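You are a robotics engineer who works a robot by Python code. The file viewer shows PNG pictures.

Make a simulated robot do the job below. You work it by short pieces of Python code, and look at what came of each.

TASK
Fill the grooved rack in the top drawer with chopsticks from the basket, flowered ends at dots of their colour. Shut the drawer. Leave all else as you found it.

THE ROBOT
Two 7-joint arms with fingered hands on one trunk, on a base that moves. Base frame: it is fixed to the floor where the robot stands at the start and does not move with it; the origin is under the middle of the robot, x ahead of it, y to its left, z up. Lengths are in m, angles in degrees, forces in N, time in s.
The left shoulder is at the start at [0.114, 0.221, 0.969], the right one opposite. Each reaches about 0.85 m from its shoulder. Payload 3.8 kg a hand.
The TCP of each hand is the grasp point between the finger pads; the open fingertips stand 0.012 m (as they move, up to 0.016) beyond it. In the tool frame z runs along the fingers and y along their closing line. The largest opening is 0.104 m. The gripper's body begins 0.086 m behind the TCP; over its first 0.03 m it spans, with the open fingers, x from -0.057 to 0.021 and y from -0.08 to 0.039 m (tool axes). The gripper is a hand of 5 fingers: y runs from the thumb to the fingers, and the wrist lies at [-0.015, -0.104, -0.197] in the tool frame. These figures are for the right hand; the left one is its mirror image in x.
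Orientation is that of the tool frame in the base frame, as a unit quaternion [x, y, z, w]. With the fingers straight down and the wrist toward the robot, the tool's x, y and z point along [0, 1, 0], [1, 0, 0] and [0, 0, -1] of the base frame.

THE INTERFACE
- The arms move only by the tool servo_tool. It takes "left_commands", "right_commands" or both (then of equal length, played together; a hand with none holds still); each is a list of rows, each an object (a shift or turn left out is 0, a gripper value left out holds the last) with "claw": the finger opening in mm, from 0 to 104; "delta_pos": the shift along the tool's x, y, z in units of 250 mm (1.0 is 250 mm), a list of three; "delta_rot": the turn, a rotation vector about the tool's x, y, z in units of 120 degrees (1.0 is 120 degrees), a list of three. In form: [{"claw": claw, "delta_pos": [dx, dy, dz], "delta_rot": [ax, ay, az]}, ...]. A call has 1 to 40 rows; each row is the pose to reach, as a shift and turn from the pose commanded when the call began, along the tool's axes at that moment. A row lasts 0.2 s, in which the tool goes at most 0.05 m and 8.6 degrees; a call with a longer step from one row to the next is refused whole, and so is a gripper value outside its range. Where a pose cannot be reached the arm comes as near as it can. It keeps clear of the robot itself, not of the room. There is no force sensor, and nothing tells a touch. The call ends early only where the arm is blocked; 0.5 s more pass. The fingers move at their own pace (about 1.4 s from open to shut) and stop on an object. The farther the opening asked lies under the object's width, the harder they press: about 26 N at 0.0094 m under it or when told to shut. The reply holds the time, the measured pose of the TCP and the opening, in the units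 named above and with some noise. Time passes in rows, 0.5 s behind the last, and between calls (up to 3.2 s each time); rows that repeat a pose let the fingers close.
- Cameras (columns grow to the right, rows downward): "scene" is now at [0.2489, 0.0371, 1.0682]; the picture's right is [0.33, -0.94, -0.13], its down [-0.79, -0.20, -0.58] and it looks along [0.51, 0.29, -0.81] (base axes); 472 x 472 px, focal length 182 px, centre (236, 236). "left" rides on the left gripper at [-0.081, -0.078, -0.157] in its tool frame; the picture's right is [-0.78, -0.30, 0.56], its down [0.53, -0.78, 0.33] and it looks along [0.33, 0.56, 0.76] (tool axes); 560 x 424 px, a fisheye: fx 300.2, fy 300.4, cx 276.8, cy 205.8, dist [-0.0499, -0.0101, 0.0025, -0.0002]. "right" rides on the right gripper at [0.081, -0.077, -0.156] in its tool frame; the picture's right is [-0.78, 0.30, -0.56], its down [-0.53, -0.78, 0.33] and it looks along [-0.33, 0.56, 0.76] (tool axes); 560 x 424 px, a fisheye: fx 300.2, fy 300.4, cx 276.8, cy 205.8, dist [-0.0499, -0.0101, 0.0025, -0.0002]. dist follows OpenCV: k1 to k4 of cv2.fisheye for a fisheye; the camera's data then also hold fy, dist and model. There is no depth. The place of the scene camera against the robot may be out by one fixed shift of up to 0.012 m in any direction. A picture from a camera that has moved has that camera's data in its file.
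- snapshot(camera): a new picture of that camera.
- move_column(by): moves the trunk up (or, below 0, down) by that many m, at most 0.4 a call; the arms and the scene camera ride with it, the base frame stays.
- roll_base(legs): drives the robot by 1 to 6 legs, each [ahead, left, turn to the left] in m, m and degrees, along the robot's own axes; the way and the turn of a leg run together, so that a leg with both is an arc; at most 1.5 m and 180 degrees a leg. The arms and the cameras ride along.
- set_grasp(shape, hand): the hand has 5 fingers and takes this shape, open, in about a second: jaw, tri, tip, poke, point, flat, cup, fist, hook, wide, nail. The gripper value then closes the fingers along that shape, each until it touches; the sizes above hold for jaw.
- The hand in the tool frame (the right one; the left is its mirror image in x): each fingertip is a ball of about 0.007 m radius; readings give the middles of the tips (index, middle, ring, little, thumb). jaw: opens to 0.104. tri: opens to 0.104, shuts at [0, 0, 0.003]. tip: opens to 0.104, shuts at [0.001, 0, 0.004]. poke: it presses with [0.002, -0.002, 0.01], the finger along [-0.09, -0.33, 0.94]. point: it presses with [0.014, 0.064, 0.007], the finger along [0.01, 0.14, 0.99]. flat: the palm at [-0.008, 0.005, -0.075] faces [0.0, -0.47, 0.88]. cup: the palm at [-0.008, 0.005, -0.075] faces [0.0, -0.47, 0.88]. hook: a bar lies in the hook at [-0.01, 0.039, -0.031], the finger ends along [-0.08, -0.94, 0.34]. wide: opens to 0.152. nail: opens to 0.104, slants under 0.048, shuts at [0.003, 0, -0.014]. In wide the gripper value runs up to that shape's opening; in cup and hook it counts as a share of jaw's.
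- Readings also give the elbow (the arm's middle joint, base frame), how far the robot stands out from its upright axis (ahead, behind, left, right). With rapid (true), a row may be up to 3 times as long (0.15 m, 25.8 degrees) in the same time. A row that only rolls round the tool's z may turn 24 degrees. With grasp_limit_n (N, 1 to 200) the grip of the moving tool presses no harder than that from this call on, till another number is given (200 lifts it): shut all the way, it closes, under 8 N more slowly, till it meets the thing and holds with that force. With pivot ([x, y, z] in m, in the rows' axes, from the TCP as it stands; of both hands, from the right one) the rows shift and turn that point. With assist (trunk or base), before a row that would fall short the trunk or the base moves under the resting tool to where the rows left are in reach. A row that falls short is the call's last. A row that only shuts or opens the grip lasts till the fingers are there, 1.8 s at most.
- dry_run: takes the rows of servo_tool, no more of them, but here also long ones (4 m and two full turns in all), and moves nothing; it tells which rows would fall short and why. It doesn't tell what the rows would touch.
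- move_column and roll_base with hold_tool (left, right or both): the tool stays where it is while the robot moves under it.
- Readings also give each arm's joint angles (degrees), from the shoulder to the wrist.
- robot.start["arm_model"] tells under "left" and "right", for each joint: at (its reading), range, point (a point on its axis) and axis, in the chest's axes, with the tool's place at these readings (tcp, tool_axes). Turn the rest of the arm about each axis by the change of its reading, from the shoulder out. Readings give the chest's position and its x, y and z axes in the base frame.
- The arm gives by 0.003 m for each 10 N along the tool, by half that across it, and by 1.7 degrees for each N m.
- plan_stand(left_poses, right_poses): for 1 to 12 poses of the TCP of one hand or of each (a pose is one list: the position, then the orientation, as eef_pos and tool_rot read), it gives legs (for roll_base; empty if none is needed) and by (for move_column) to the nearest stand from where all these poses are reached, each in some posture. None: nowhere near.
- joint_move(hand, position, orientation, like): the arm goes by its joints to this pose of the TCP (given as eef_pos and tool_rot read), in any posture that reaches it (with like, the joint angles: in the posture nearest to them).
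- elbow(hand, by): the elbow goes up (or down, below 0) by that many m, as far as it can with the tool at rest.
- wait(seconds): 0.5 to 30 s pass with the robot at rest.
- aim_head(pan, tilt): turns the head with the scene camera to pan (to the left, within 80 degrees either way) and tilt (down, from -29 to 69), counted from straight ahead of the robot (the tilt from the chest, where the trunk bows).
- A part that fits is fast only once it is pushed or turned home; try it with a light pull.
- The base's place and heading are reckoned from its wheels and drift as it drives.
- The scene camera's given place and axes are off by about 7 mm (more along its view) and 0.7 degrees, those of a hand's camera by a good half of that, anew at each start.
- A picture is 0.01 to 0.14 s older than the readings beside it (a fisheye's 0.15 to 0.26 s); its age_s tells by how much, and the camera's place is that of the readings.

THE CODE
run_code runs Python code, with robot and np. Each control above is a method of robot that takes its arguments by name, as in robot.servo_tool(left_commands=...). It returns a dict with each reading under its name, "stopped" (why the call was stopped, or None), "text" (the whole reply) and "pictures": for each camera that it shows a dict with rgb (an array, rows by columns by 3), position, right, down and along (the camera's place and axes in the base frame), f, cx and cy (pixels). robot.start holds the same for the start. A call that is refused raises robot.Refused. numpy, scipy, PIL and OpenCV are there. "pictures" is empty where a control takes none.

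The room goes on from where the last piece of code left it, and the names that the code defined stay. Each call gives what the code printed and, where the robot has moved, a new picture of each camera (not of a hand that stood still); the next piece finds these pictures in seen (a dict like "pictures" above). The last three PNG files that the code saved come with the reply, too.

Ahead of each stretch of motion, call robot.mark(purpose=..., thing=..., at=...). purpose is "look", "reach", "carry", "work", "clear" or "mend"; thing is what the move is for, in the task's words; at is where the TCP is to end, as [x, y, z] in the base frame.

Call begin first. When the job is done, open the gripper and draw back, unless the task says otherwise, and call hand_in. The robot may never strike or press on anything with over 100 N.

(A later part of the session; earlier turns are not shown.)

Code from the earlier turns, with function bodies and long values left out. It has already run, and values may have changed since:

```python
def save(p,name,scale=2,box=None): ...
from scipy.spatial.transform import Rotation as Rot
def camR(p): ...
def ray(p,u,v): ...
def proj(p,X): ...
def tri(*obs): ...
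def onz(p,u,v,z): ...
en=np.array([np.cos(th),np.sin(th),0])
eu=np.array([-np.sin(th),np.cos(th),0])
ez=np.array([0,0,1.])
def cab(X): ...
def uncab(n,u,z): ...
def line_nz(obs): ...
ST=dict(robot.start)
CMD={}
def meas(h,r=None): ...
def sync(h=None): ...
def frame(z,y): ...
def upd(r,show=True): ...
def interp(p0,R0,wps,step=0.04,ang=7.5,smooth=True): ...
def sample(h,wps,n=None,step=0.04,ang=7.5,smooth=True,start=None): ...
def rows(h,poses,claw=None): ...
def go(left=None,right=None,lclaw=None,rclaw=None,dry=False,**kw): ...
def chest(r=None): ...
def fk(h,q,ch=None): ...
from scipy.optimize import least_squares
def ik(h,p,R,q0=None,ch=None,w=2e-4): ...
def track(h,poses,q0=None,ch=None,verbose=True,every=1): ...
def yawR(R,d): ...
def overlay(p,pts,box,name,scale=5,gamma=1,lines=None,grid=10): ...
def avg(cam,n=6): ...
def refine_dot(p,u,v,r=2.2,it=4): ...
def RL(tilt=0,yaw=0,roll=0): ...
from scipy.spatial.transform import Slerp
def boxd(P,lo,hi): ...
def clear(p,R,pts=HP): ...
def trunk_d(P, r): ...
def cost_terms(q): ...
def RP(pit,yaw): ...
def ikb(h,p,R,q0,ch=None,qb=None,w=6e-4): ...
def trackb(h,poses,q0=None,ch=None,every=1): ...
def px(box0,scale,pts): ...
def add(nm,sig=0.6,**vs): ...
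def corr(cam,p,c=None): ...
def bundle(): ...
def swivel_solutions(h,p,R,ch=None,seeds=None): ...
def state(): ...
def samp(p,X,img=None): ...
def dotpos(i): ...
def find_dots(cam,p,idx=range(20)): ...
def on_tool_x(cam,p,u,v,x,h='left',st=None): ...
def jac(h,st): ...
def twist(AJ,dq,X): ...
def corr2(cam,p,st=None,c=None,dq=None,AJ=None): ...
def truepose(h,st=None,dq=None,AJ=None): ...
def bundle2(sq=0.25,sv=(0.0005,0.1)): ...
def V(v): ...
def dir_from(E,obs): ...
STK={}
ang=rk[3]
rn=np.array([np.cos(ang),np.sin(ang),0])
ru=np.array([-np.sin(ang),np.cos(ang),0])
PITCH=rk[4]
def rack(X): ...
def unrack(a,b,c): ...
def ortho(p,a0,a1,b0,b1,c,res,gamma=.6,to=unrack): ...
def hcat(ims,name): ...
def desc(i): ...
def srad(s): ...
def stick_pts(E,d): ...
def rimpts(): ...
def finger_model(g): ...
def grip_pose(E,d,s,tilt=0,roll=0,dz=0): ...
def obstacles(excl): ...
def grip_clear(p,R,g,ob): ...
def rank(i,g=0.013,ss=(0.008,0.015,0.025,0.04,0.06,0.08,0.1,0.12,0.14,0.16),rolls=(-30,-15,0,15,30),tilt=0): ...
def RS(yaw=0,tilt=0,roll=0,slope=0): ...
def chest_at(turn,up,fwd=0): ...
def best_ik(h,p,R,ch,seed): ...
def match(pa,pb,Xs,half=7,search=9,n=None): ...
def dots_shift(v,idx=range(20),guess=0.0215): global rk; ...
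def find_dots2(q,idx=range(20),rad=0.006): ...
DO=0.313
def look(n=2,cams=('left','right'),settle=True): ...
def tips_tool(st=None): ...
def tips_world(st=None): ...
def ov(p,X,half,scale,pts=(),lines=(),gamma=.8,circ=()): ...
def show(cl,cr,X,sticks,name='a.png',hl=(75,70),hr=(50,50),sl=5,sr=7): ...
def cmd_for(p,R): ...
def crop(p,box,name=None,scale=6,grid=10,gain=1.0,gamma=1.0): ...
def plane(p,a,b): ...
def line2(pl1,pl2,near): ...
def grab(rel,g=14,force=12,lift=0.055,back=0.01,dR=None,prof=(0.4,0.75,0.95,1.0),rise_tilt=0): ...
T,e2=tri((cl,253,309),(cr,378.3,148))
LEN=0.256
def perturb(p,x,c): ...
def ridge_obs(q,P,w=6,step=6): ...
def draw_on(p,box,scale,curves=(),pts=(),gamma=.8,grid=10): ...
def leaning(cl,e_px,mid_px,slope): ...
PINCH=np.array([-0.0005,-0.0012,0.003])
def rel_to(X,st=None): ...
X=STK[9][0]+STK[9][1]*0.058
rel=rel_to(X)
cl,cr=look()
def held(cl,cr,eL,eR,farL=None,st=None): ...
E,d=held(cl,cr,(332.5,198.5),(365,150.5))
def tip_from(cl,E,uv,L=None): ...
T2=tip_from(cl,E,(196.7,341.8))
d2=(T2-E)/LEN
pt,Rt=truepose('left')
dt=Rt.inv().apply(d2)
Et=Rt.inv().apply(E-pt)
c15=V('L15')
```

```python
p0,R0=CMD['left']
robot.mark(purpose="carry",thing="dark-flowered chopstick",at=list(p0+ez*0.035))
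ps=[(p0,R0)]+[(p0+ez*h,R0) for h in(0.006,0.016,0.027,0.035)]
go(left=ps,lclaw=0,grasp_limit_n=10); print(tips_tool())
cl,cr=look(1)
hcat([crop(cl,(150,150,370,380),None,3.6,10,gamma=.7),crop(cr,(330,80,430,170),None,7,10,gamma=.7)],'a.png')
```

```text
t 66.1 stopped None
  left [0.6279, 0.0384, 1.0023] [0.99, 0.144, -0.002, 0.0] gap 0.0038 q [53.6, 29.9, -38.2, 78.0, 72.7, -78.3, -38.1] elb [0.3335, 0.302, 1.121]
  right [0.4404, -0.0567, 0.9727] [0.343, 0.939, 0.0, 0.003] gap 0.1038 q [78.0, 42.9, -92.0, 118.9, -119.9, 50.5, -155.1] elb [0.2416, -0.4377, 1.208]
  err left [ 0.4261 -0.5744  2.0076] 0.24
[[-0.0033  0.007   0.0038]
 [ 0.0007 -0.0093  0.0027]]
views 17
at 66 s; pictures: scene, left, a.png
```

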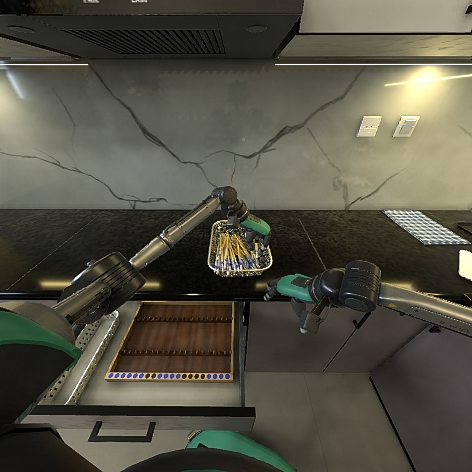

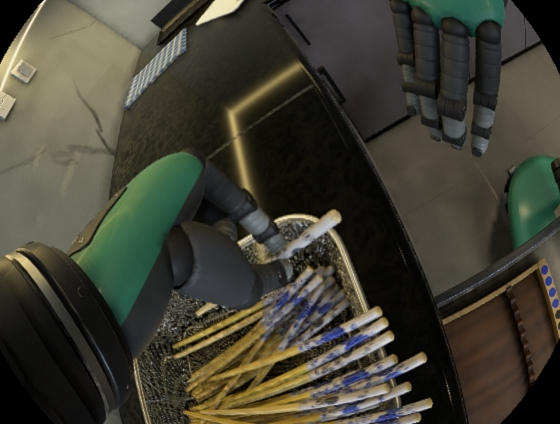

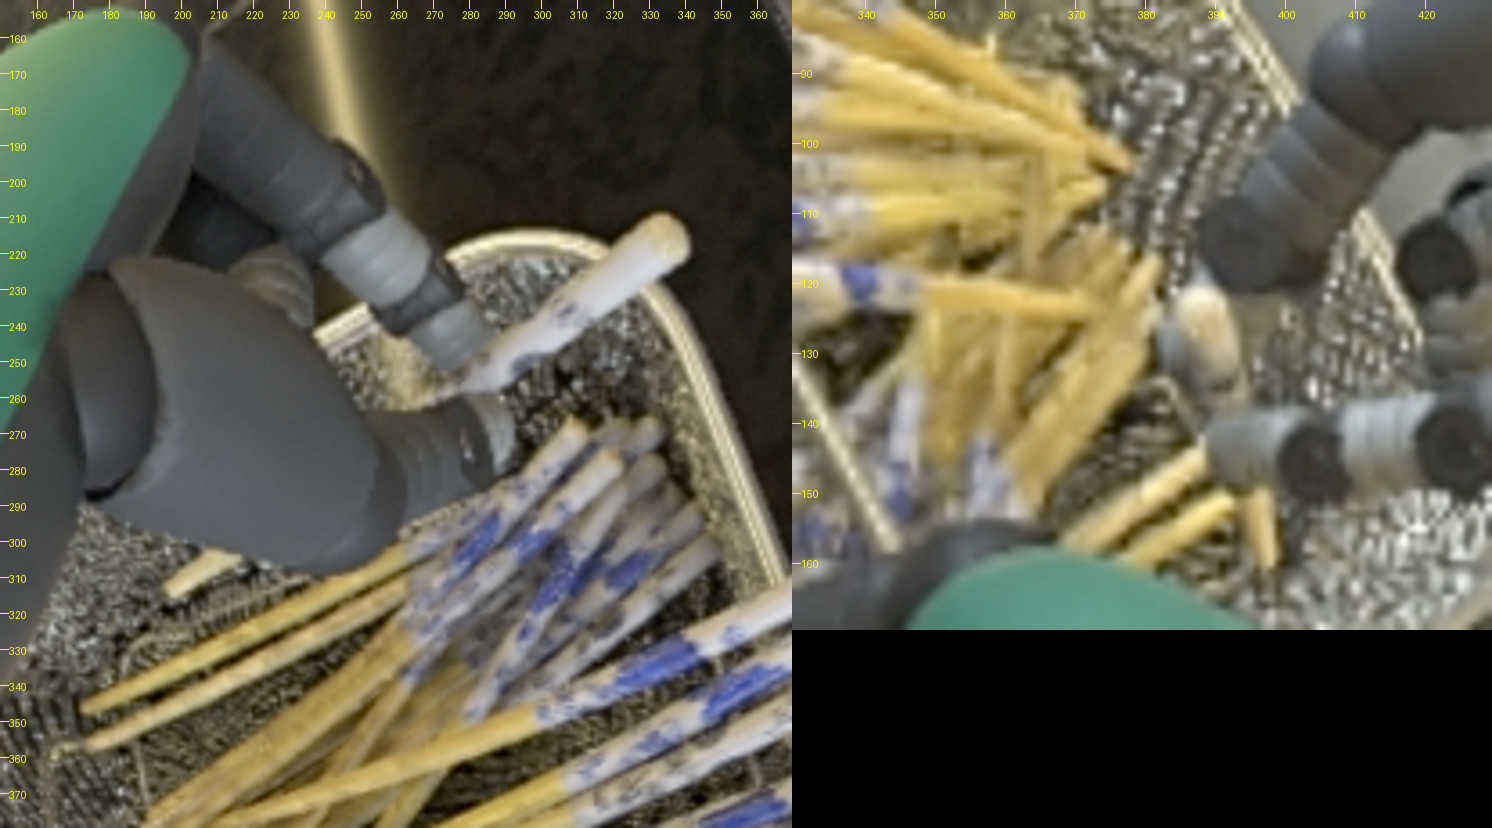

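```python
def held2(cl,cr,eL,eR,tL,tR,st=None):
    pt,Rt=truepose('left',st); E,e=tri((cl,*eL),(cr,*eR)); T_,e2=tri((cl,*tL),(cr,*tR)); L_=np.linalg.norm(T_-E)
    Et=Rt.inv().apply(E-pt); d=Rt.inv().apply(T_-E)/L_
    print('end',Et,e,e2,'len',round(L_,4),'yaw',round(np.degrees(np.arctan2(d[1],d[0])),1),'pitch',round(np.degrees(np.arcsin(d[2])),1),'at x=0',Et-d*Et[0]/d[0],'s',round(-Et[0]/d[0],4),'tip',cab(T_))
    return Et,d
Et,dt=held2(cl,cr,(335,215),(388,123.5),(196.5,314),(397.7,161))
c17,r17=cl,cr
upd(robot.wait(seconds=1.5)); print(tips_tool())
cl,cr=look(1)
hcat([crop(cl,(150,150,370,380),None,3.6,10,gamma=.7),crop(cr,(330,80,430,170),None,7,10,gamma=.7)],'a.png')
```

```text
end [-0.0535 -0.0109 -0.021 ] [0.0002, 0.0002] [0.0008, 0.0008] len 0.2739 yaw 10.9 pitch 26.4 at x=0 [ 0.     -0.0006  0.0061] s 0.0609 tip [ 0.2435 -0.3728  0.9013]
t 67.6 stopped None
  left [0.6271, 0.0375, 1.0023] [0.99, 0.144, -0.001, 0.0] gap 0.0035 q [53.5, 29.9, -38.2, 78.2, 72.7, -78.3, -38.0] elb [0.3343, 0.3058, 1.1199]
  right [0.4404, -0.0567, 0.9727] [0.343, 0.939, 0.0, 0.003] gap 0.1038 q [78.0, 42.9, -92.0, 118.9, -119.9, 50.5, -155.1] elb [0.2416, -0.4377, 1.208]
[[-0.0033  0.007   0.0038]
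 [-0.0001 -0.0107  0.0026]]
views 18
at 68 s; pictures: scene, a.png
```

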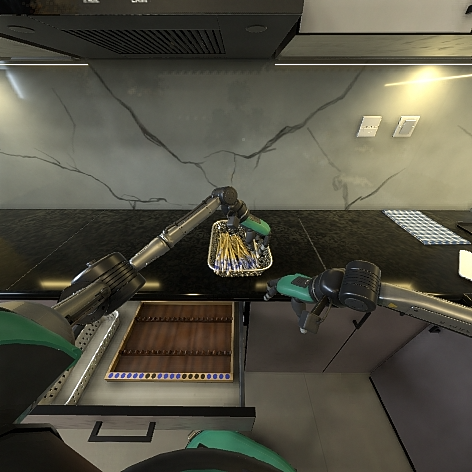

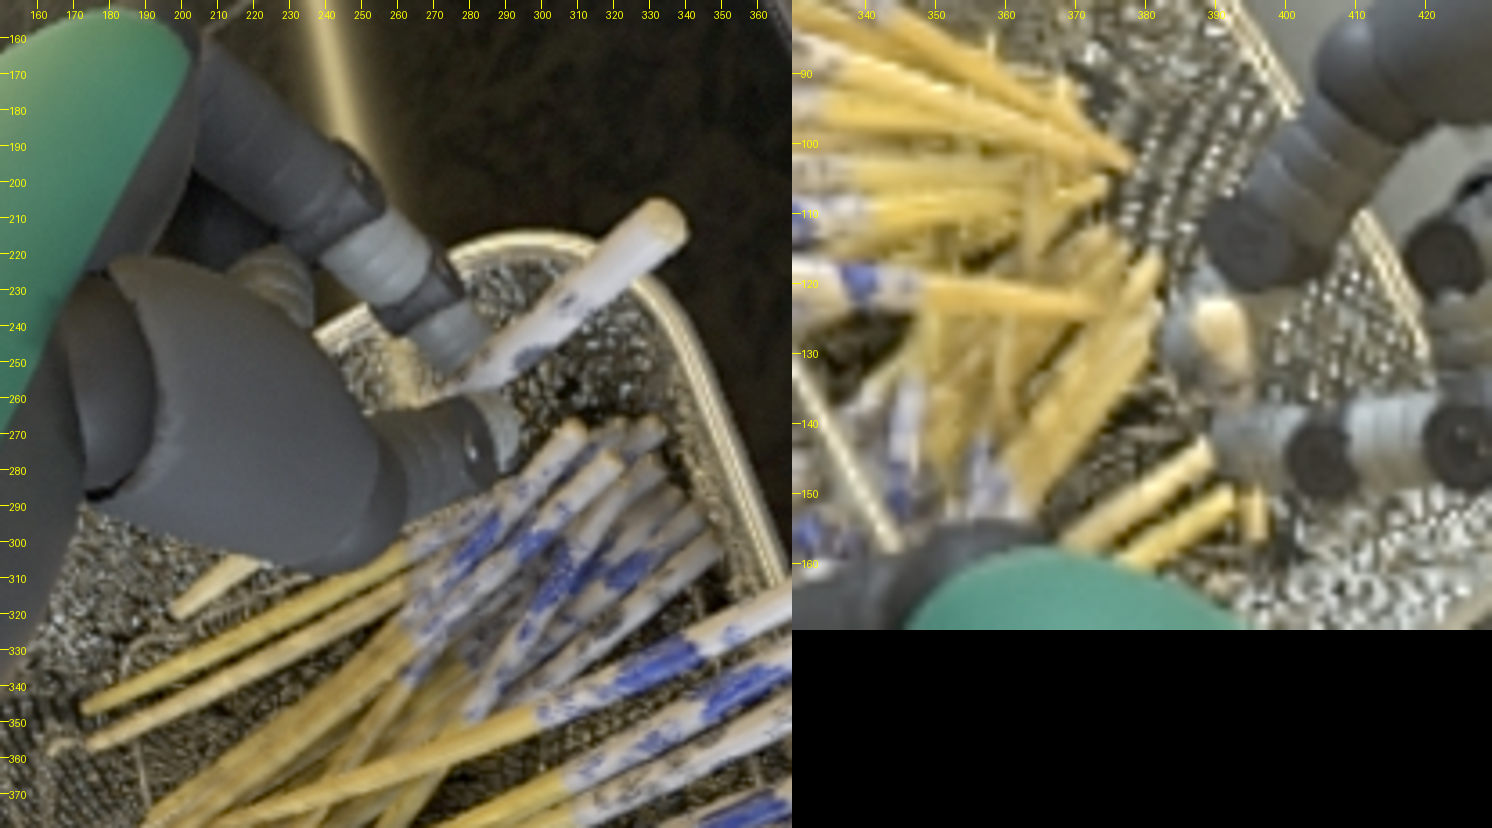

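```python
Et,dt=held2(cl,cr,(334.3,210.3),(390.7,126),(198,319.5),(396,156.5))
def hand_for(dt,yaw,tilt,roll=0):
    """hand rotation with given tilt/roll such that the held stick (dt in tool) has the given yaw in the cabinet frame"""
    R=RL(tilt,0,roll); d=R.apply(dt); y0=np.degrees(np.arctan2(d@eu,d@en)); return yawR(R,yaw-y0)
HP=np.array([[0,0.012,0.004,0.007],[0,-0.012,0.003,0.008],[0,0.022,-0.01,0.007],[0,0.034,-0.034,0.008],[0,-0.024,-0.018,0.008],[0.011,0.029,-0.028,0.008],[0.027,0.026,-0.034,0.008],[0.043,0.02,-0.045,0.008],[-0.003,-0.04,-0.055,0.013],[-0.005,-0.04,-0.08,0.018],
 [-0.012,0.028,-0.072,0.012],[0.045,0.022,-0.075,0.012],[0.015,-0.02,-0.1,0.04],[0.015,-0.06,-0.14,0.04],[0.015,-0.104,-0.197,0.05],[-0.085,-0.085,-0.166,0.031]])
def obst_boxes():
    return {'front':([-DO-0.005,-0.325,0.63],[-DO+0.018,0.325,0.825]),'counter':([-0.022,-2,0.825],[0.6,2,0.863]),'wallR':([-DO,-0.297,0.63],[0.1,-0.277,0.755]),'side':([0,-0.34,0.6],[0.5,-0.305,0.83]),'wallL':([-DO,0.28,0.63],[0,0.305,0.76]),
      'basket':([0.025,-0.415,0.86],[0.352,-0.172,0.943]),'ends':([-0.012,-0.31,0.93],[0.06,-0.2,0.962]),'rhand':([-0.24,-0.56,0.955],[-0.095,-0.36,1.2])}
def clear2(p,R,st=None,skip=()):
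    P=cab(p+R.apply(HP[:,:3])); o={}
    for k,b in obst_boxes().items():
        if k in skip: continue
        o['h-'+k]=float((boxd(P,*b)-HP[:,3]).min())
        if st is not None:
            Q=cab(p+R.apply(st[0]+st[1]*np.linspace(0,LEN,40)[:,None])); o['s-'+k]=float(boxd(Q,*b).min()-0.003)
    return o
def report(ps,st=None,skip=(),ikcheck=True):
    q=np.array(ST['left_joint angles']); sh=fk('left',q)[2][1]
    for i,(p,R) in enumerate(ps):
        c=sorted(clear2(p,R,st,skip).items(),key=lambda x:x[1])[:2]
        wr=p+R.apply([0.015,-0.104,-0.197])
        print(i,np.round(cab(p),3),'reach %.3f'%np.linalg.norm(wr-sh),[(k,round(v,3)) for k,v in c])
def groove(i,a,c=0): return unrack(a,-PITCH*i,c)
def carry_path(gi,Et,dt,tilt_end=10,hover=0.065,roll=0,ymid=-25,ztop=1.025,umid=None):
    s=-Et[0]/dt[0]; pin=Et+dt*s; over=LEN-s
    Rf=hand_for(dt,np.degrees(ang)-12,tilt_end,roll); pf=groove(gi,0.0135+s,hover)-Rf.apply(pin); cf=cab(pf); c0=cab(CMD['left'][0])
    um=umid if umid is not None else np.clip(cf[1],-0.19,0.0)
    Rm=hand_for(dt,ymid,2,roll*0.5); dm=Rm.apply(dt); nmid=-0.022-0.022-over*(dm@en); drop=-over*dm[2]
    R1=hand_for(dt,-8,8,0)
    w=[(uncab(c0[0]-0.035,c0[1]+(um-c0[1])*0.3,max(ztop-0.008,c0[2])),R1),
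       (uncab(nmid+0.05,c0[1]+(um-c0[1])*0.8,max(ztop-0.01,0.0)),hand_for(dt,ymid*0.8,6,0)),
       (uncab(nmid,um,0.875+drop),Rm),(uncab(nmid,um+(cf[1]-um)*0.25,0.815+drop),hand_for(dt,ymid*0.7,3,roll*0.7)),
       (uncab(min(nmid+0.02,cf[0]-0.01),um+(cf[1]-um)*0.75,max(cf[2]+0.035,0.765+drop*0.6)),hand_for(dt,ymid*0.15,(3+tilt_end)/2,roll)),(pf,Rf)]
    return [cmd_for(*x) for x in w]
dtn=dt.copy(); w=carry_path(15,Et,dt); ps=sample('left',w,step=0.034,ang=6)
report(ps,(Et,dt)); d=go(left=ps,dry=True)
```

```text
end [-0.0532 -0.0086 -0.0223] [0.0004, 0.0004] [0.0008, 0.0008] len 0.2711 yaw 8.2 pitch 26.6 at x=0 [-0.     -0.0009  0.0046] s 0.0601 tip [ 0.2413 -0.3642  0.9035]
0 [ 0.036 -0.324  1.011] reach 0.486 [('s-basket', -0.003), ('s-ends', 0.033)]
1 [ 0.015 -0.301  1.017] reach 0.451 [('s-basket', 0.003), ('s-ends', 0.03)]
2 [-0.011 -0.283  1.017] reach 0.426 [('s-basket', 0.002), ('s-ends', 0.021)]
3 [-0.041 -0.267  1.016] reach 0.398 [('s-basket', 0.001), ('s-ends', 0.01)]
4 [-0.074 -0.252  1.016] reach 0.369 [('s-ends', -0.002), ('s-basket', -0.001)]
5 [-0.106 -0.237  1.016] reach 0.340 [('s-ends', -0.003), ('s-basket', -0.002)]
6 [-0.136 -0.223  1.015] reach 0.313 [('s-basket', -0.003), ('s-ends', -0.003)]
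7 [-0.161 -0.209  1.014] reach 0.293 [('s-ends', -0.003), ('s-basket', 0.011)]
8 [-0.187 -0.191  0.997] reach 0.279 [('s-ends', 0.012), ('s-basket', 0.041)]
9 [-0.205 -0.177  0.967] reach 0.278 [('s-counter', 0.025), ('s-ends', 0.053)]
10 [-0.207 -0.176  0.937] reach 0.287 [('s-counter', 0.017), ('s-basket', 0.065)]
11 [-0.207 -0.176  0.903] reach 0.296 [('s-counter', 0.013), ('s-basket', 0.071)]
12 [-0.204 -0.176  0.869] reach 0.308 [('s-counter', 0.033), ('s-wallR', 0.066)]
13 [-0.196 -0.176  0.836] reach 0.326 [('s-front', 0.049), ('s-counter', 0.055)]
14 [-0.184 -0.176  0.807] reach 0.347 [('s-front', 0.052), ('s-counter', 0.073)]
15 [-0.163 -0.176  0.782] reach 0.375 [('s-front', 0.073), ('h-front', 0.079)]
16 [-0.135 -0.176  0.76 ] reach 0.405 [('h-front', 0.061), ('h-counter', 0.067)]
every row is in reach
left fingertips at the last pose, as now bent (base frame): [[0.408, 0.167, 0.757], [0.405, 0.175, 0.821], [0.42, 0.183, 0.83], [0.429, 0.188, 0.837], [0.405, 0.184, 0.759]]
at 68 s; pictures: scene
```

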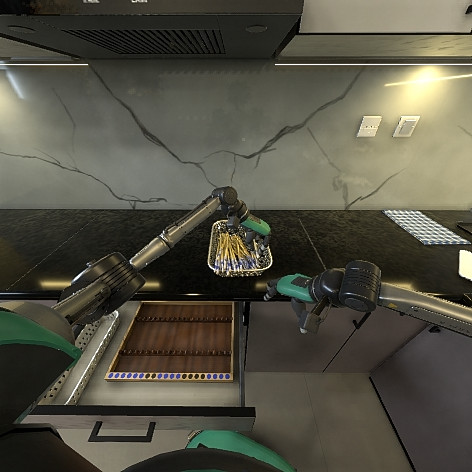

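```python
w=carry_path(15,Et,dt,ztop=1.06,hover=0.08); ps=sample('left',w,step=0.036,ang=6)
def worst(ps,st=None,skip=(),first=0):
    o={}
    for p,R in ps[first:]:
        for k,v in clear2(p,R,st,skip).items(): o[k]=min(o.get(k,9),v)
    return [(k,round(v,3)) for k,v in sorted(o.items(),key=lambda x:x[1])[:4]]
print(worst(ps,(Et,dt),first=1))
def dry_ok(ps):
    r=robot.dry_run(left_commands=rows('left',ps)); ok='every row is in reach' in r['text']
    if not ok: print(r['text'])
    return ok
if dry_ok(ps):
    robot.mark(purpose="carry",thing="dark-flowered chopstick",at=list(groove(15,0.074,0.004)))
    go(left=ps); print(tips_tool())
    cl,cr,cs=look(2,('left','right','scene'))
    hcat([crop(cl,(130,130,400,400),None,3,10,gamma=.6),crop(cr,(60,60,260,230),None,4.5,10,gamma=.6)],'a.png'); crop(cs,(150,290,260,390),'b.png',9,gamma=.6)
```

```text
[('s-ends', -0.002), ('s-counter', 0.015), ('s-basket', 0.031), ('s-front', 0.048)]
t 71.7 stopped None
  left [0.4085, 0.1723, 0.7751] [0.983, 0.162, 0.085, -0.014] gap 0.0035 q [-20.0, 46.0, -10.0, 113.1, 59.8, -45.9, -54.1] elb [0.0794, 0.4159, 1.0613]
  right [0.4399, -0.0566, 0.973] [0.343, 0.939, -0.001, 0.003] gap 0.1038 q [78.2, 43.0, -91.8, 119.1, -119.7, 50.7, -155.1] elb [0.24, -0.4376, 1.2038]
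  err left [ 0.9237 -1.952   0.3533] 0.35
[[-0.0017  0.0074  0.0035]
 [-0.0016 -0.009   0.0031]]
views 19
at 72 s; pictures: scene, left, a.png, b.png
```

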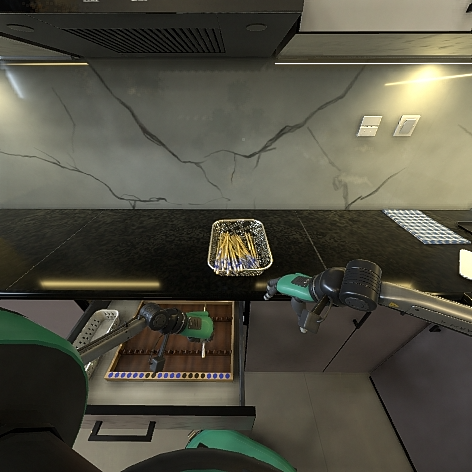

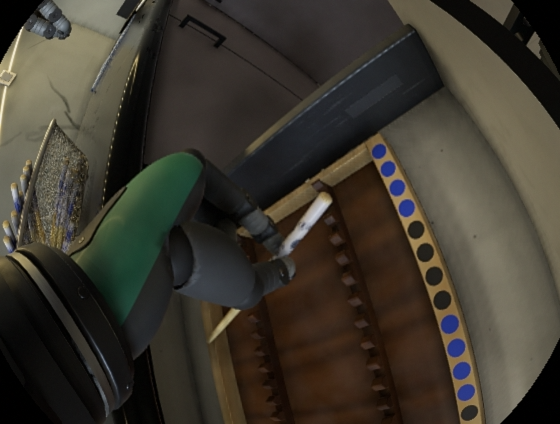

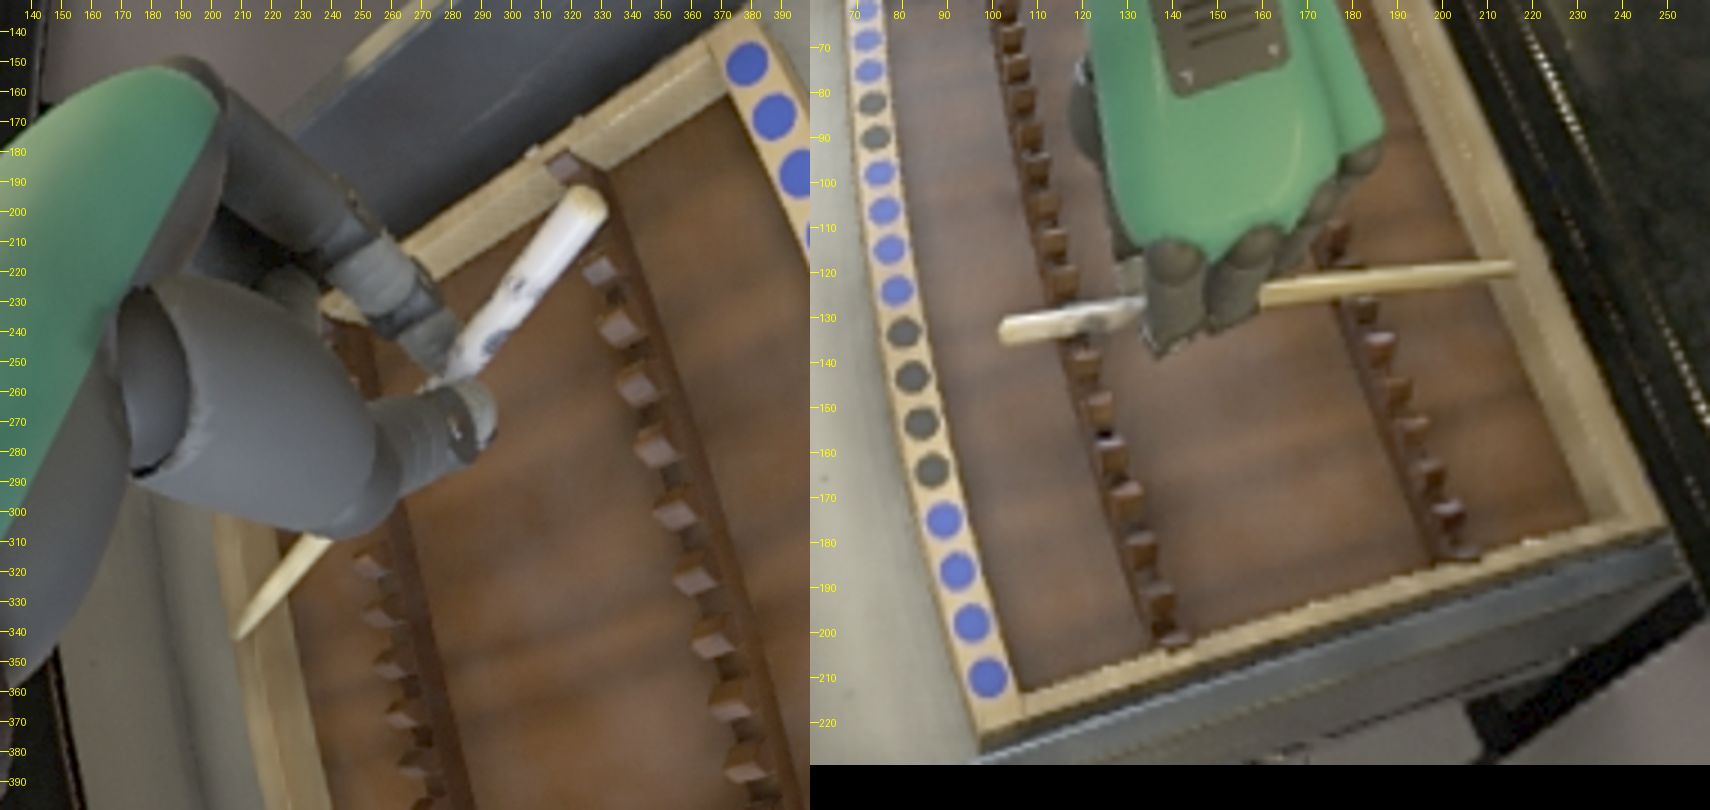

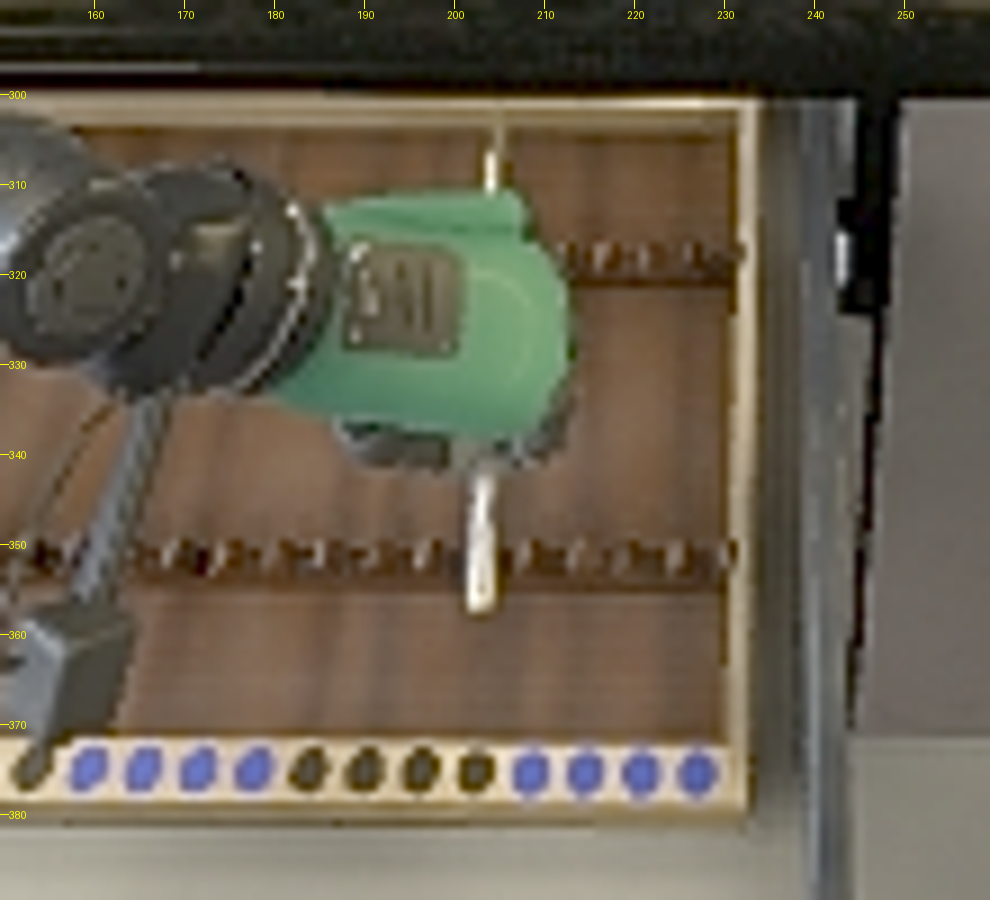

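```python
def reg_dots(q,center,st=0.0015,sr=0.35,verbose=True):
    dd=find_dots2(q,rad=0.007)
    if len(dd)<3: print('few dots',len(dd)); return q,np.zeros(6)
    idx=list(dd); X=np.array([dotpos(i) for i in idx]); U=np.array([dd[i] for i in idx])
    f=lambda x:np.r_[((proj(perturb(q,x,center),X)-U)/0.4).ravel(),x[:3]/st,x[3:]/np.radians(sr)]
    s=least_squares(f,np.zeros(6),loss='soft_l1',x_scale=0.001); q2=perturb(q,s.x,center)
    if verbose: print('dots',len(idx),'t',np.round(s.x[:3]*1000,1),'r',np.round(np.degrees(s.x[3:]),2),'res',round(np.abs(proj(q2,X)-U).mean(),2),'was',np.round((U-proj(q,X)).mean(0),1))
    return q2,s.x
def wrist(h='left'):
    p,R=truepose(h); return p+R.apply([0.015 if h=='left' else -0.015,-0.104,-0.197])
cl2,xl=reg_dots(cl,wrist()); cr2,xr=reg_dots(cr,wrist('right')); cs2,xs=reg_dots(cs,cs['position'],0.002,0.2)
E,e1=tri((cl2,326,196),(cr2,102.3,133)); T,e2=tri((cl2,207.8,342.3),(cr2,217,118.8))
print(rack(E),e1,rack(T),e2,np.linalg.norm(T-E))
print('with head',[ (rack(x[0]),x[1]) for x in (tri((cl2,326,196),(cr2,102.3,133),(cs2,202.8,357)),)],proj(cs2,T),proj(cs2,E))
pt,Rt=truepose('left'); W=Rot.from_rotvec(xl[3:]); pt2=wrist()+W.apply(pt-wrist())+xl[:3]; Rt2=W*Rt
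Et=Rt2.inv().apply(E-pt2); dt=Rt2.inv().apply(T-E); dt/=np.linalg.norm(dt); print(Et,dt,Et-dt*Et[0]/dt[0],(pt2-pt)*1000)
```

```text
dots 13 t [0.3 0.3 0.8] r [ 0.03 -0.05 -0.4 ] res 0.04 was [ 0.3 -0.8]
dots 20 t [ 0.2  0.2 -0.1] r [-0.08 -0.11  0.09] res 0.04 was [-0.2 -0.5]
dots 20 t [-0.4 -0.8  1. ] r [-0.01  0.03 -0.02] res 0.07 was [-0.1 -0.2]
[ 0.0176 -0.3105  0.1001] [0.0002, 0.0002] [ 0.2638 -0.2729  0.0183] [0.0005, 0.0005] 0.26211080144050214
with head [(array([ 0.0171, -0.3104,  0.0999]), [0.0004, 0.0007, 0.001])] [205.0718 300.6753] [202.9466 356.3884]
[-0.0529  0.0009 -0.0244] [ 0.8798 -0.0304  0.4744] [ 0.     -0.0009  0.0041] [-0.1808  0.0584  0.7807]
at 72 s; pictures: none, as the robot has not moved
```

```python
LEN=0.26
def reg_hand(xl):
    pt,Rt=truepose('left'); W=Rot.from_rotvec(xl[3:]); return wrist()+W.apply(pt-wrist())+xl[:3],W*Rt
def lower_path(gi,E,T,pt2,Rt2,c_rel=0.004,a_end=0.012,dtilt=0):
    d=(T-E)/np.linalg.norm(T-E); Et=Rt2.inv().apply(E-pt2); dt=Rt2.inv().apply(d); s=-Et[0]/dt[0]; pin=Et+dt*s; P=E+d*s
    dyaw=-np.arctan2(d@ru,d@rn); thf=np.arctan2(c_rel+0.004,0.185-s)
    Pt=groove(gi,a_end+s*np.cos(thf),c_rel); p0,R0=CMD['left']; H=(P-Pt)[2]
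    print('s %.4f dyaw %.1f shift'%(s,np.degrees(dyaw)),np.round(rack(Pt)-rack(P),4),'slope %.1f'%np.degrees(np.arcsin(-d[2])))
    ps=[]
    for f,g in[(0.08,0.35),(0.22,0.8),(0.42,1),(0.62,1),(0.79,1),(0.92,1),(0.985,1),(1,1)]:
        dR=Rot.from_rotvec(ez*dyaw*g)*Rot.from_rotvec(-ru*np.radians(dtilt*f)); R=dR*R0
        sh=(Pt-P)*np.array([g,g,f]); ps.append((p0+R0.apply(pin)+sh-R.apply(pin),R))
    return ps
ps=lower_path(15,E,T,pt2,Rt2,c_rel=0.0095); print(worst(ps))
robot.mark(purpose="carry",thing="dark-flowered chopstick",at=list(ps[-1][0]))
go(left=ps); print(tips_tool())
cl,cr=look(2)
hcat([crop(cl,(130,130,400,400),None,3,10,gamma=.6),crop(cr,(60,90,260,230),None,4.5,10,gamma=.6)],'a.png')
```

```text
s 0.0601 dyaw -8.7 shift [-0.0023  0.0015 -0.0718] slope 18.2
[('h-front', 0.024), ('h-wallR', 0.061), ('h-counter', 0.069), ('h-ends', 0.108)]
t 73.4 stopped None
  left [0.4051, 0.1732, 0.7056] [0.992, 0.093, 0.086, -0.007] gap 0.0039 q [-12.9, 42.5, -18.3, 97.6, 69.5, -43.1, -75.0] elb [0.0957, 0.3978, 1.0432]
  right [0.4398, -0.0568, 0.973] [0.343, 0.939, 0.001, 0.003] gap 0.1038 q [78.2, 43.0, -91.8, 119.1, -119.7, 50.7, -155.1] elb [0.24, -0.4376, 1.2038]
  err left [ 0.2195 -2.0922  2.6879] 0.35
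[[-0.0019  0.0072  0.0041]
 [-0.0007 -0.0097  0.0029]]
views 20
at 73 s; pictures: scene, left, a.png
```

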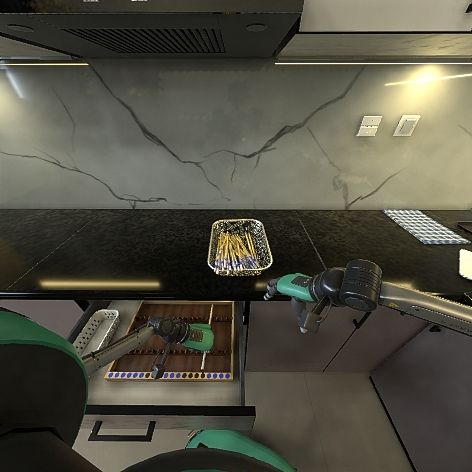

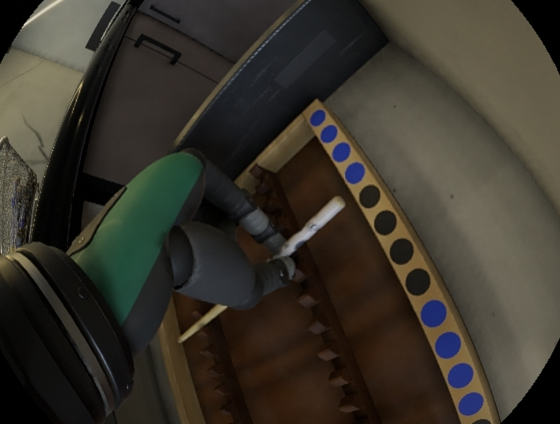

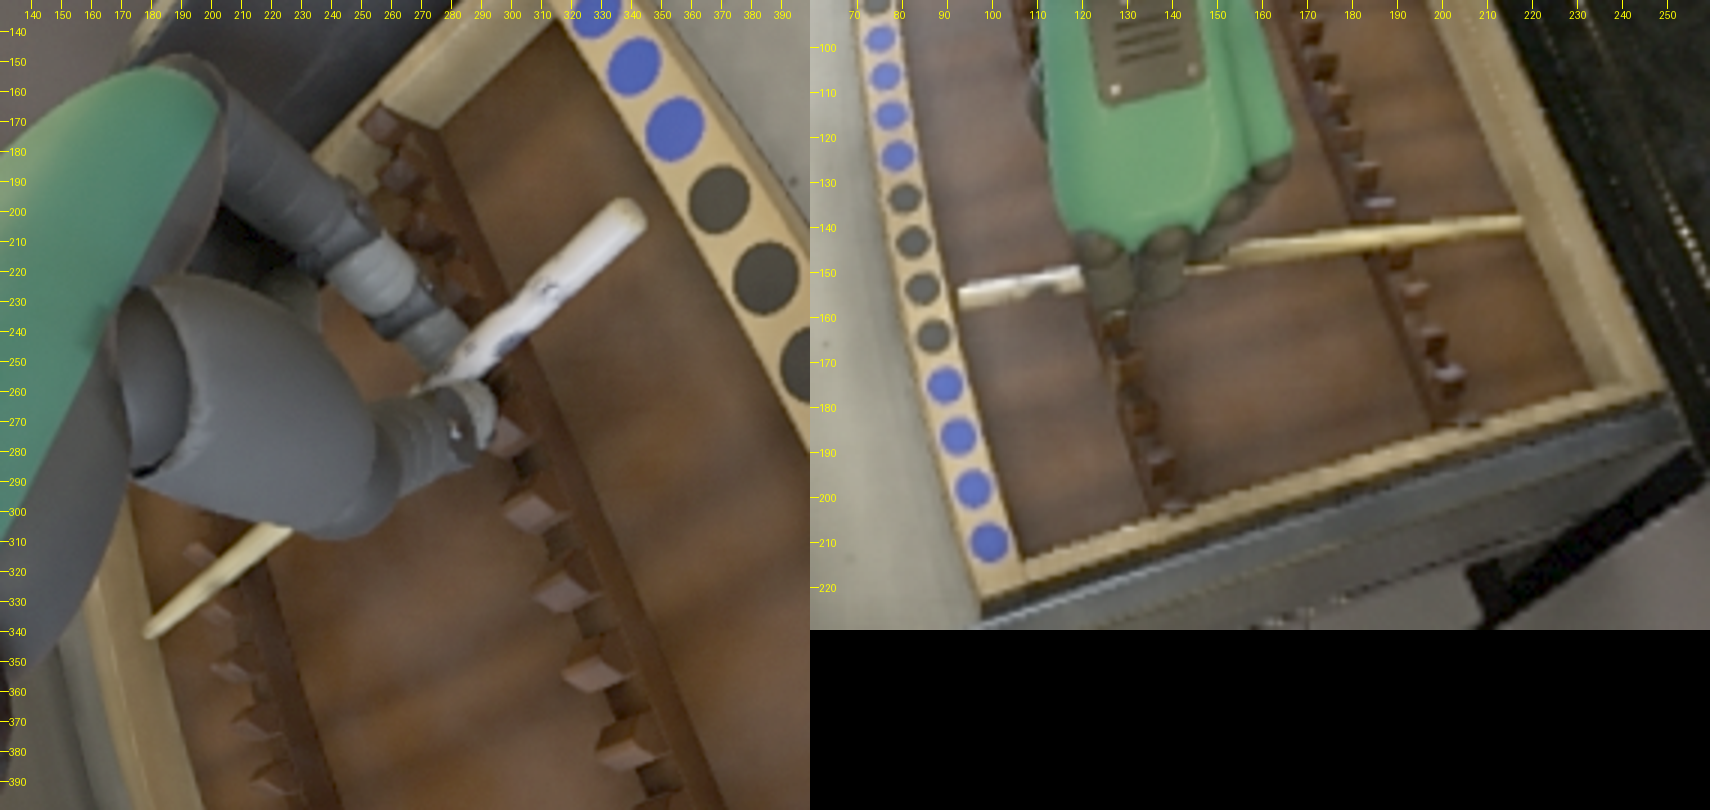

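```python
def meas_rack(eL,eR,tL,tR):
    cl2,xl=reg_dots(cl,wrist()); cr2,xr=reg_dots(cr,wrist('right'))
    E,e1=tri((cl2,*eL),(cr2,*eR)); T,e2=tri((cl2,*tL),(cr2,*tR)); e,t=rack(E),rack(T)
    print('end',e,e1,'tip',t,e2,'len %.4f'%np.linalg.norm(T-E))
    for a in(0.071,0.196): x=e+(t-e)*(a-e[0])/(t[0]-e[0]); print(' bar',a,'groove %.2f'%(-x[1]/PITCH),'height %.4f'%x[2])
    return (E,T)+reg_hand(xl)
E,T,pt2,Rt2=meas_rack((340.8,199.5),(92.7,156),(177.3,341.5),(218,139))
```

```text
dots 12 t [0.3 0.6 1.7] r [-0.04 -0.04 -0.32] res 0.03 was [ 0.9 -0.8]
dots 19 t [ 0.1  0.6 -0.1] r [-0.02 -0.09  0.11] res 0.04 was [-0.1  0. ]
end [ 0.0102 -0.2991  0.0203] [0.0002, 0.0002] tip [ 0.2685 -0.3018 -0.0123] [0.001, 0.001] len 0.2605
 bar 0.071 groove 14.96 height 0.0126
 bar 0.196 groove 15.03 height -0.0032
at 73 s; pictures: none, as the robot has not moved
```

```python
c18=V('L18')
crop(c18,(180,280,450,424),'a.png',5,10,gamma=.8); crop(cr,(275,45,410,165),'b.png',9,10,gamma=.9)
```

```text
at 73 s; pictures: a.png, b.png
```

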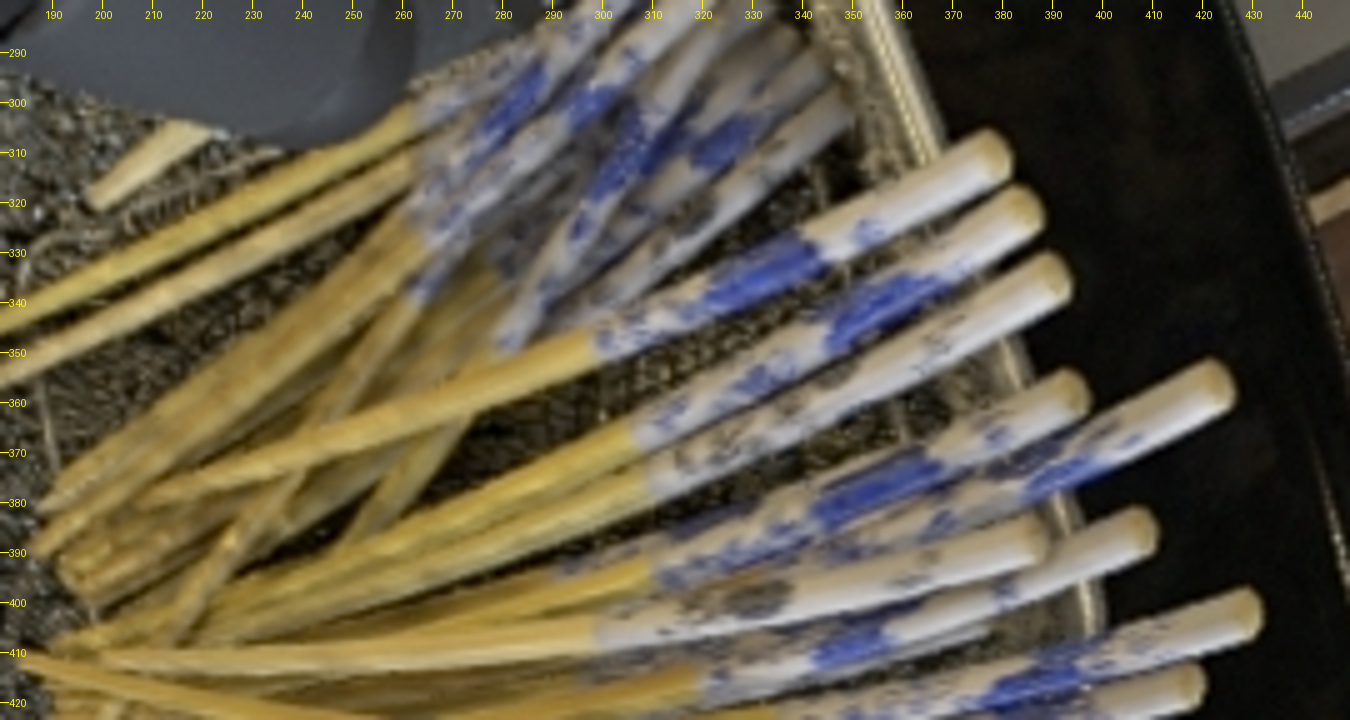

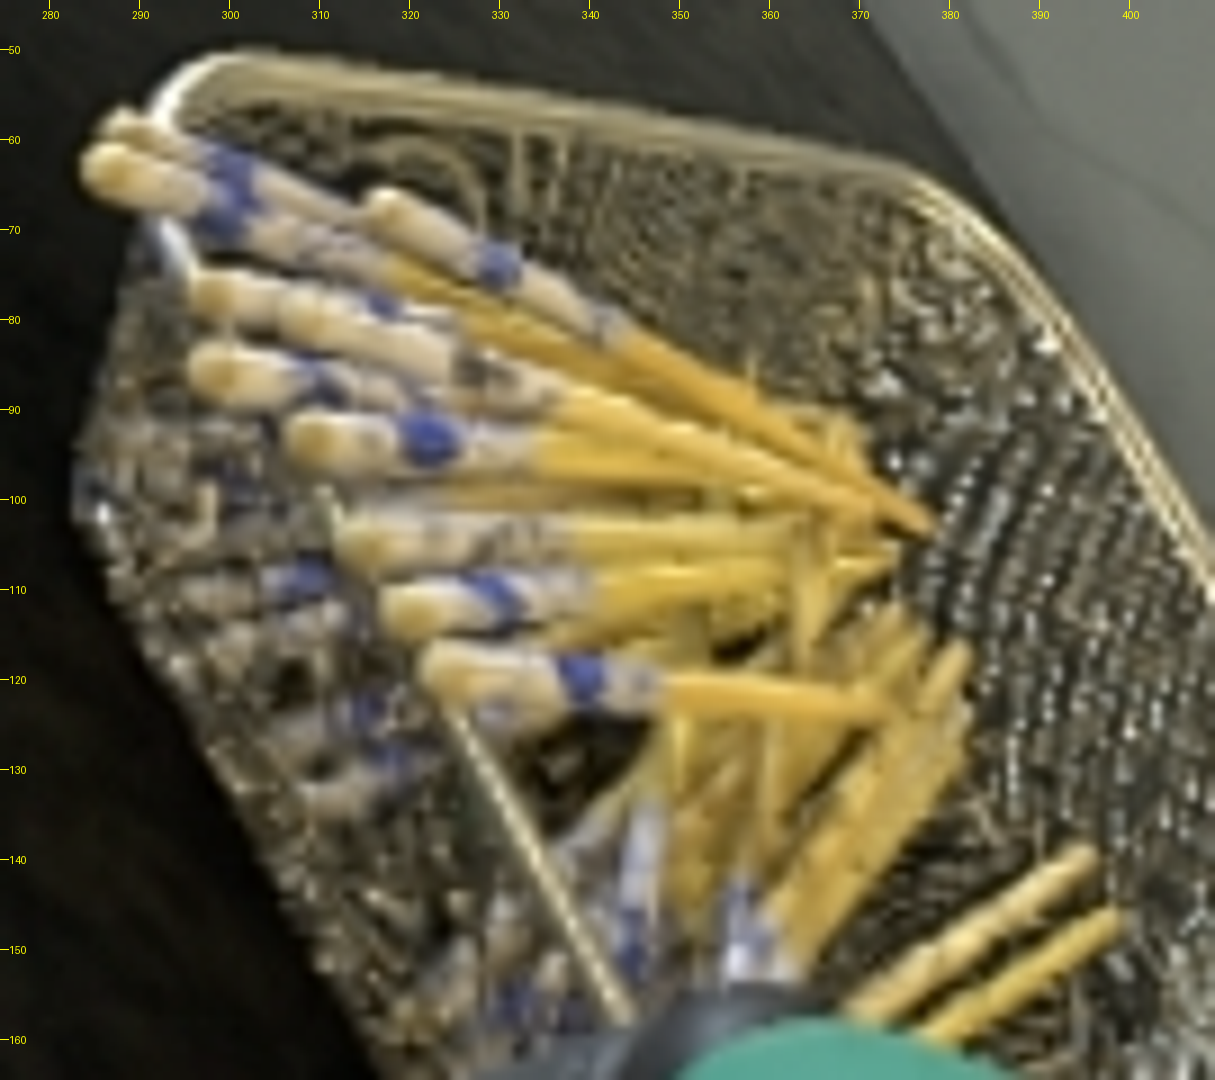

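```python
def setstick(i,cl,cr,eL,bL,eR,bR,quiet=False):
    E,e=tri((cl,*eL),(cr,*eR)); B,e2=tri((cl,*bL),(cr,*bR)); d=(B-E)/np.linalg.norm(B-E); STK[i]=(E,d)
    if not quiet: print(i,np.round(cab(E),4),'yaw %.1f slope %.1f band %.4f'%(np.degrees(np.arctan2(d@eu,d@en)),np.degrees(np.arcsin(-d[2])),np.linalg.norm(B-E)),e[0],e2[0])
del STK[9]
for i,a in {10:((379.5,309.5),(299,349.5),(324,119.5),(348.7,121.5)),6:((386,320.5),(306.5,367),(319.5,112.5),(341,110)),5:((391.5,334.5),(309,376.5),(314.5,105),(338.5,104)),4:((395,357.5),(310,394.5),(309,93.3),(334,94)),8:((387,387),(299,406),(307.5,79.5),(337,88.7)),2:((409,385.5),(319.5,416.5),(298,77),(325.5,81.5))}.items():
    setstick(i,c18,cr,*a)
def srad(s): return 0.00365-0.0018*s/LEN
for i in(10,8): rank(i,g=0.012,ss=(0.01,0.025,0.04,0.055,0.07,0.085,0.1))
```

```text
10 [ 0.0118 -0.3011  0.9503] yaw 3.5 slope 14.1 band 0.0871 0.0004 0.0024
6 [ 0.0098 -0.2917  0.951 ] yaw 9.7 slope 14.0 band 0.0864 0.0005 0.0015
5 [ 0.0093 -0.2805  0.9503] yaw 8.3 slope 12.4 band 0.0849 0.0007 0.0015
4 [ 0.0119 -0.2633  0.9501] yaw 8.1 slope 11.9 band 0.0854 0.0008 0.0012
8 [ 0.0228 -0.2431  0.9516] yaw 0.2 slope 11.3 band 0.0857 0.0004 0.0014
2 [ 0.0076 -0.239   0.9513] yaw 6.9 slope 12.2 band 0.0861 0.0009 0.0014
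stick 10 rolls (-30, -15, 0, 15, 30)
  s 0.01  -4.5(6)  -7.1(6)  -8.2(6)  -7.2(5) -10.1(5)
  s 0.025  -4.6(6)  -7.7(6)  -9.5(6)  -7.2(6)  -9.8(5)
  s 0.04  -4.2(6)  -7.7(6) -10.3(6)  -7.4(6)  -8.7(5)
  s 0.055  -3.5(6)  -7.1(6)  -9.3(6)  -8.8(6)  -8.5(5)
  s 0.07  -2.6(6)  -6.0(6)  -7.7(6) -10.0(6)  -9.7(5)
  s 0.085  -1.5(6)  -4.6(6)  -6.0(6)  -9.5(6) -10.4(5)
  s 0.1  -0.2(6)  -3.1(6)  -4.9(6)  -8.0(6)  -9.2(5)
stick 8 rolls (-30, -15, 0, 15, 30)
  s 0.01  -9.2(4)  -7.1(4)  -4.7(4)  -4.9(2)  -7.5(1)
  s 0.025  -9.2(4)  -7.5(4)  -5.7(4)  -6.5(2)  -6.7(2)
  s 0.04  -8.4(4)  -8.9(4)  -6.0(4)  -8.0(2)  -7.8(2)
  s 0.055  -7.9(4)  -8.2(4)  -6.1(2)  -9.2(2)  -9.6(7)
  s 0.07  -7.1(4)  -6.4(4)  -6.1(2)  -9.3(2) -10.3(7)
  s 0.085  -5.7(5)  -4.4(4)  -5.5(2)  -8.0(2)  -9.4(7)
  s 0.1  -5.8(5)  -2.2(4)  -4.4(2)  -7.6(7)  -9.4(2)
at 73 s; pictures: none, as the robot has not moved
```

```python
def to_basket(pg,Rg,back=0.024,start=None):
    p0,R0=start or CMD['left']; c0=cab(p0); pp,Rp=cmd_for(pg-back*Rg.apply([0,0,1]),Rg); c1=cab(pp); sl=Slerp([0,1],Rot.concatenate([R0,Rp]))
    n1=min(c0[0],-0.115)
    w=[(p0+ez*0.02,R0),(uncab(n1,c0[1]+(c1[1]-c0[1])*0.2,0.80),sl(0.1)),(uncab(-0.11,c0[1]+(max(c1[1],-0.27)-c0[1])*0.55,0.915),sl(0.35)),(uncab(-0.04,c0[1]+(c1[1]-c0[1])*0.88,0.995),sl(0.7)),
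       (uncab(max(c1[0]-0.025,0.0),cab(pp-0.03*Rg.apply([0,0,1]))[1],max(c1[2]+0.03,0.985)),sl(0.97))]
    a=sample('left',w[:1],n=2,start=(p0,R0)); a[0]=(p0+ez*0.007,R0)
    b=sample('left',w[1:]+[(pp,Rp)],step=0.044,ang=7.5,start=w[0])
    # soft arrival
    pl,Rl=b[-2]; b=b[:-1]+[(pl+(pp-pl)*0.62,Rp),(pl+(pp-pl)*0.92,Rp),(pp,Rp)]
    return a+b
def release_and_go(pg,Rg,adj=np.zeros(3),g=11.5,gopen=11.5,back=0.024,thing="blue-flowered chopstick",held="chopstick"):
    p0,R0=CMD['left']; pre=[(p0+adj,R0)]*2 if np.linalg.norm(adj)>0.0004 else []
    st=(p0+adj,R0); ps=to_basket(pg,Rg,back,st); print(worst(ps[3:],skip=('basket','ends')))
    if not dry_ok(pre+[st]+ps): return False
    robot.mark(purpose="clear",thing=held,at=list(st[0]))
    r=go(left=pre+[st],lclaw=[None]*len(pre)+[gopen],grasp_limit_n=10)
    robot.mark(purpose="reach",thing=thing,at=list(pg))
    r=go(left=ps,lclaw=[gopen]*3+[g]*(len(ps)-3)); print(tips_tool()); return True
cur=dict(i=10,s=0.088,tilt=10,roll=-30)
pg,Rg=grip_pose(*STK[10],cur['s'],cur['tilt'],cur['roll'])
if release_and_go(pg,Rg,adj=0.003*rn-0.003*ez,held="dark-flowered chopstick"):
    cl,cr=look(); show(cl,cr,STK[10][0]+STK[10][1]*cur['s'],[STK[10]])
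    ortho(reg_dots(cr,wrist('right'))[0],-0.015,0.29,-0.36,-0.24,-0.002,0.0004).rotate(-90,expand=True).save('b.png')
```

```text
[('h-rhand', 0.019), ('h-wallR', 0.067), ('h-counter', 0.07), ('h-front', 0.103)]
t 75.1 stopped None
  left [0.4092, 0.1744, 0.7039] [0.992, 0.091, 0.086, -0.005] gap 0.0142 q [-12.2, 42.2, -18.5, 96.6, 70.1, -43.3, -75.8] elb [0.1006, 0.3951, 1.0383]
  right [0.4396, -0.0574, 0.9738] [0.343, 0.939, 0.001, 0.003] gap 0.1038 q [78.2, 43.0, -91.8, 119.1, -119.7, 50.7, -155.1] elb [0.24, -0.4376, 1.2038]
  err left [ 1.3826 -1.5042  3.9879] 0.35
t 78.7 stopped None
  left [0.6573, 0.0894, 0.954] [0.965, 0.043, 0.048, -0.253] gap 0.0099 q [60.3, 18.4, -42.9, 60.8, 48.1, -91.5, -54.1] elb [0.3616, 0.2434, 1.133]
  right [0.4403, -0.0587, 0.9725] [0.343, 0.939, 0.001, 0.003] gap 0.1038 q [78.1, 42.9, -91.9, 119.0, -119.8, 50.6, -155.1] elb [0.24, -0.4376, 1.2038]
  err left [ 1.2996 -0.1064  1.1743] 0.26
[[-0.001   0.013   0.0031]
 [-0.0002 -0.0133  0.0035]]
views 21
dots 20 t [-0.5  0.9 -0.2] r [0.02 0.15 0.05] res 0.04 was [1.  0.4]
at 79 s; pictures: scene, left, a.png, b.png
```

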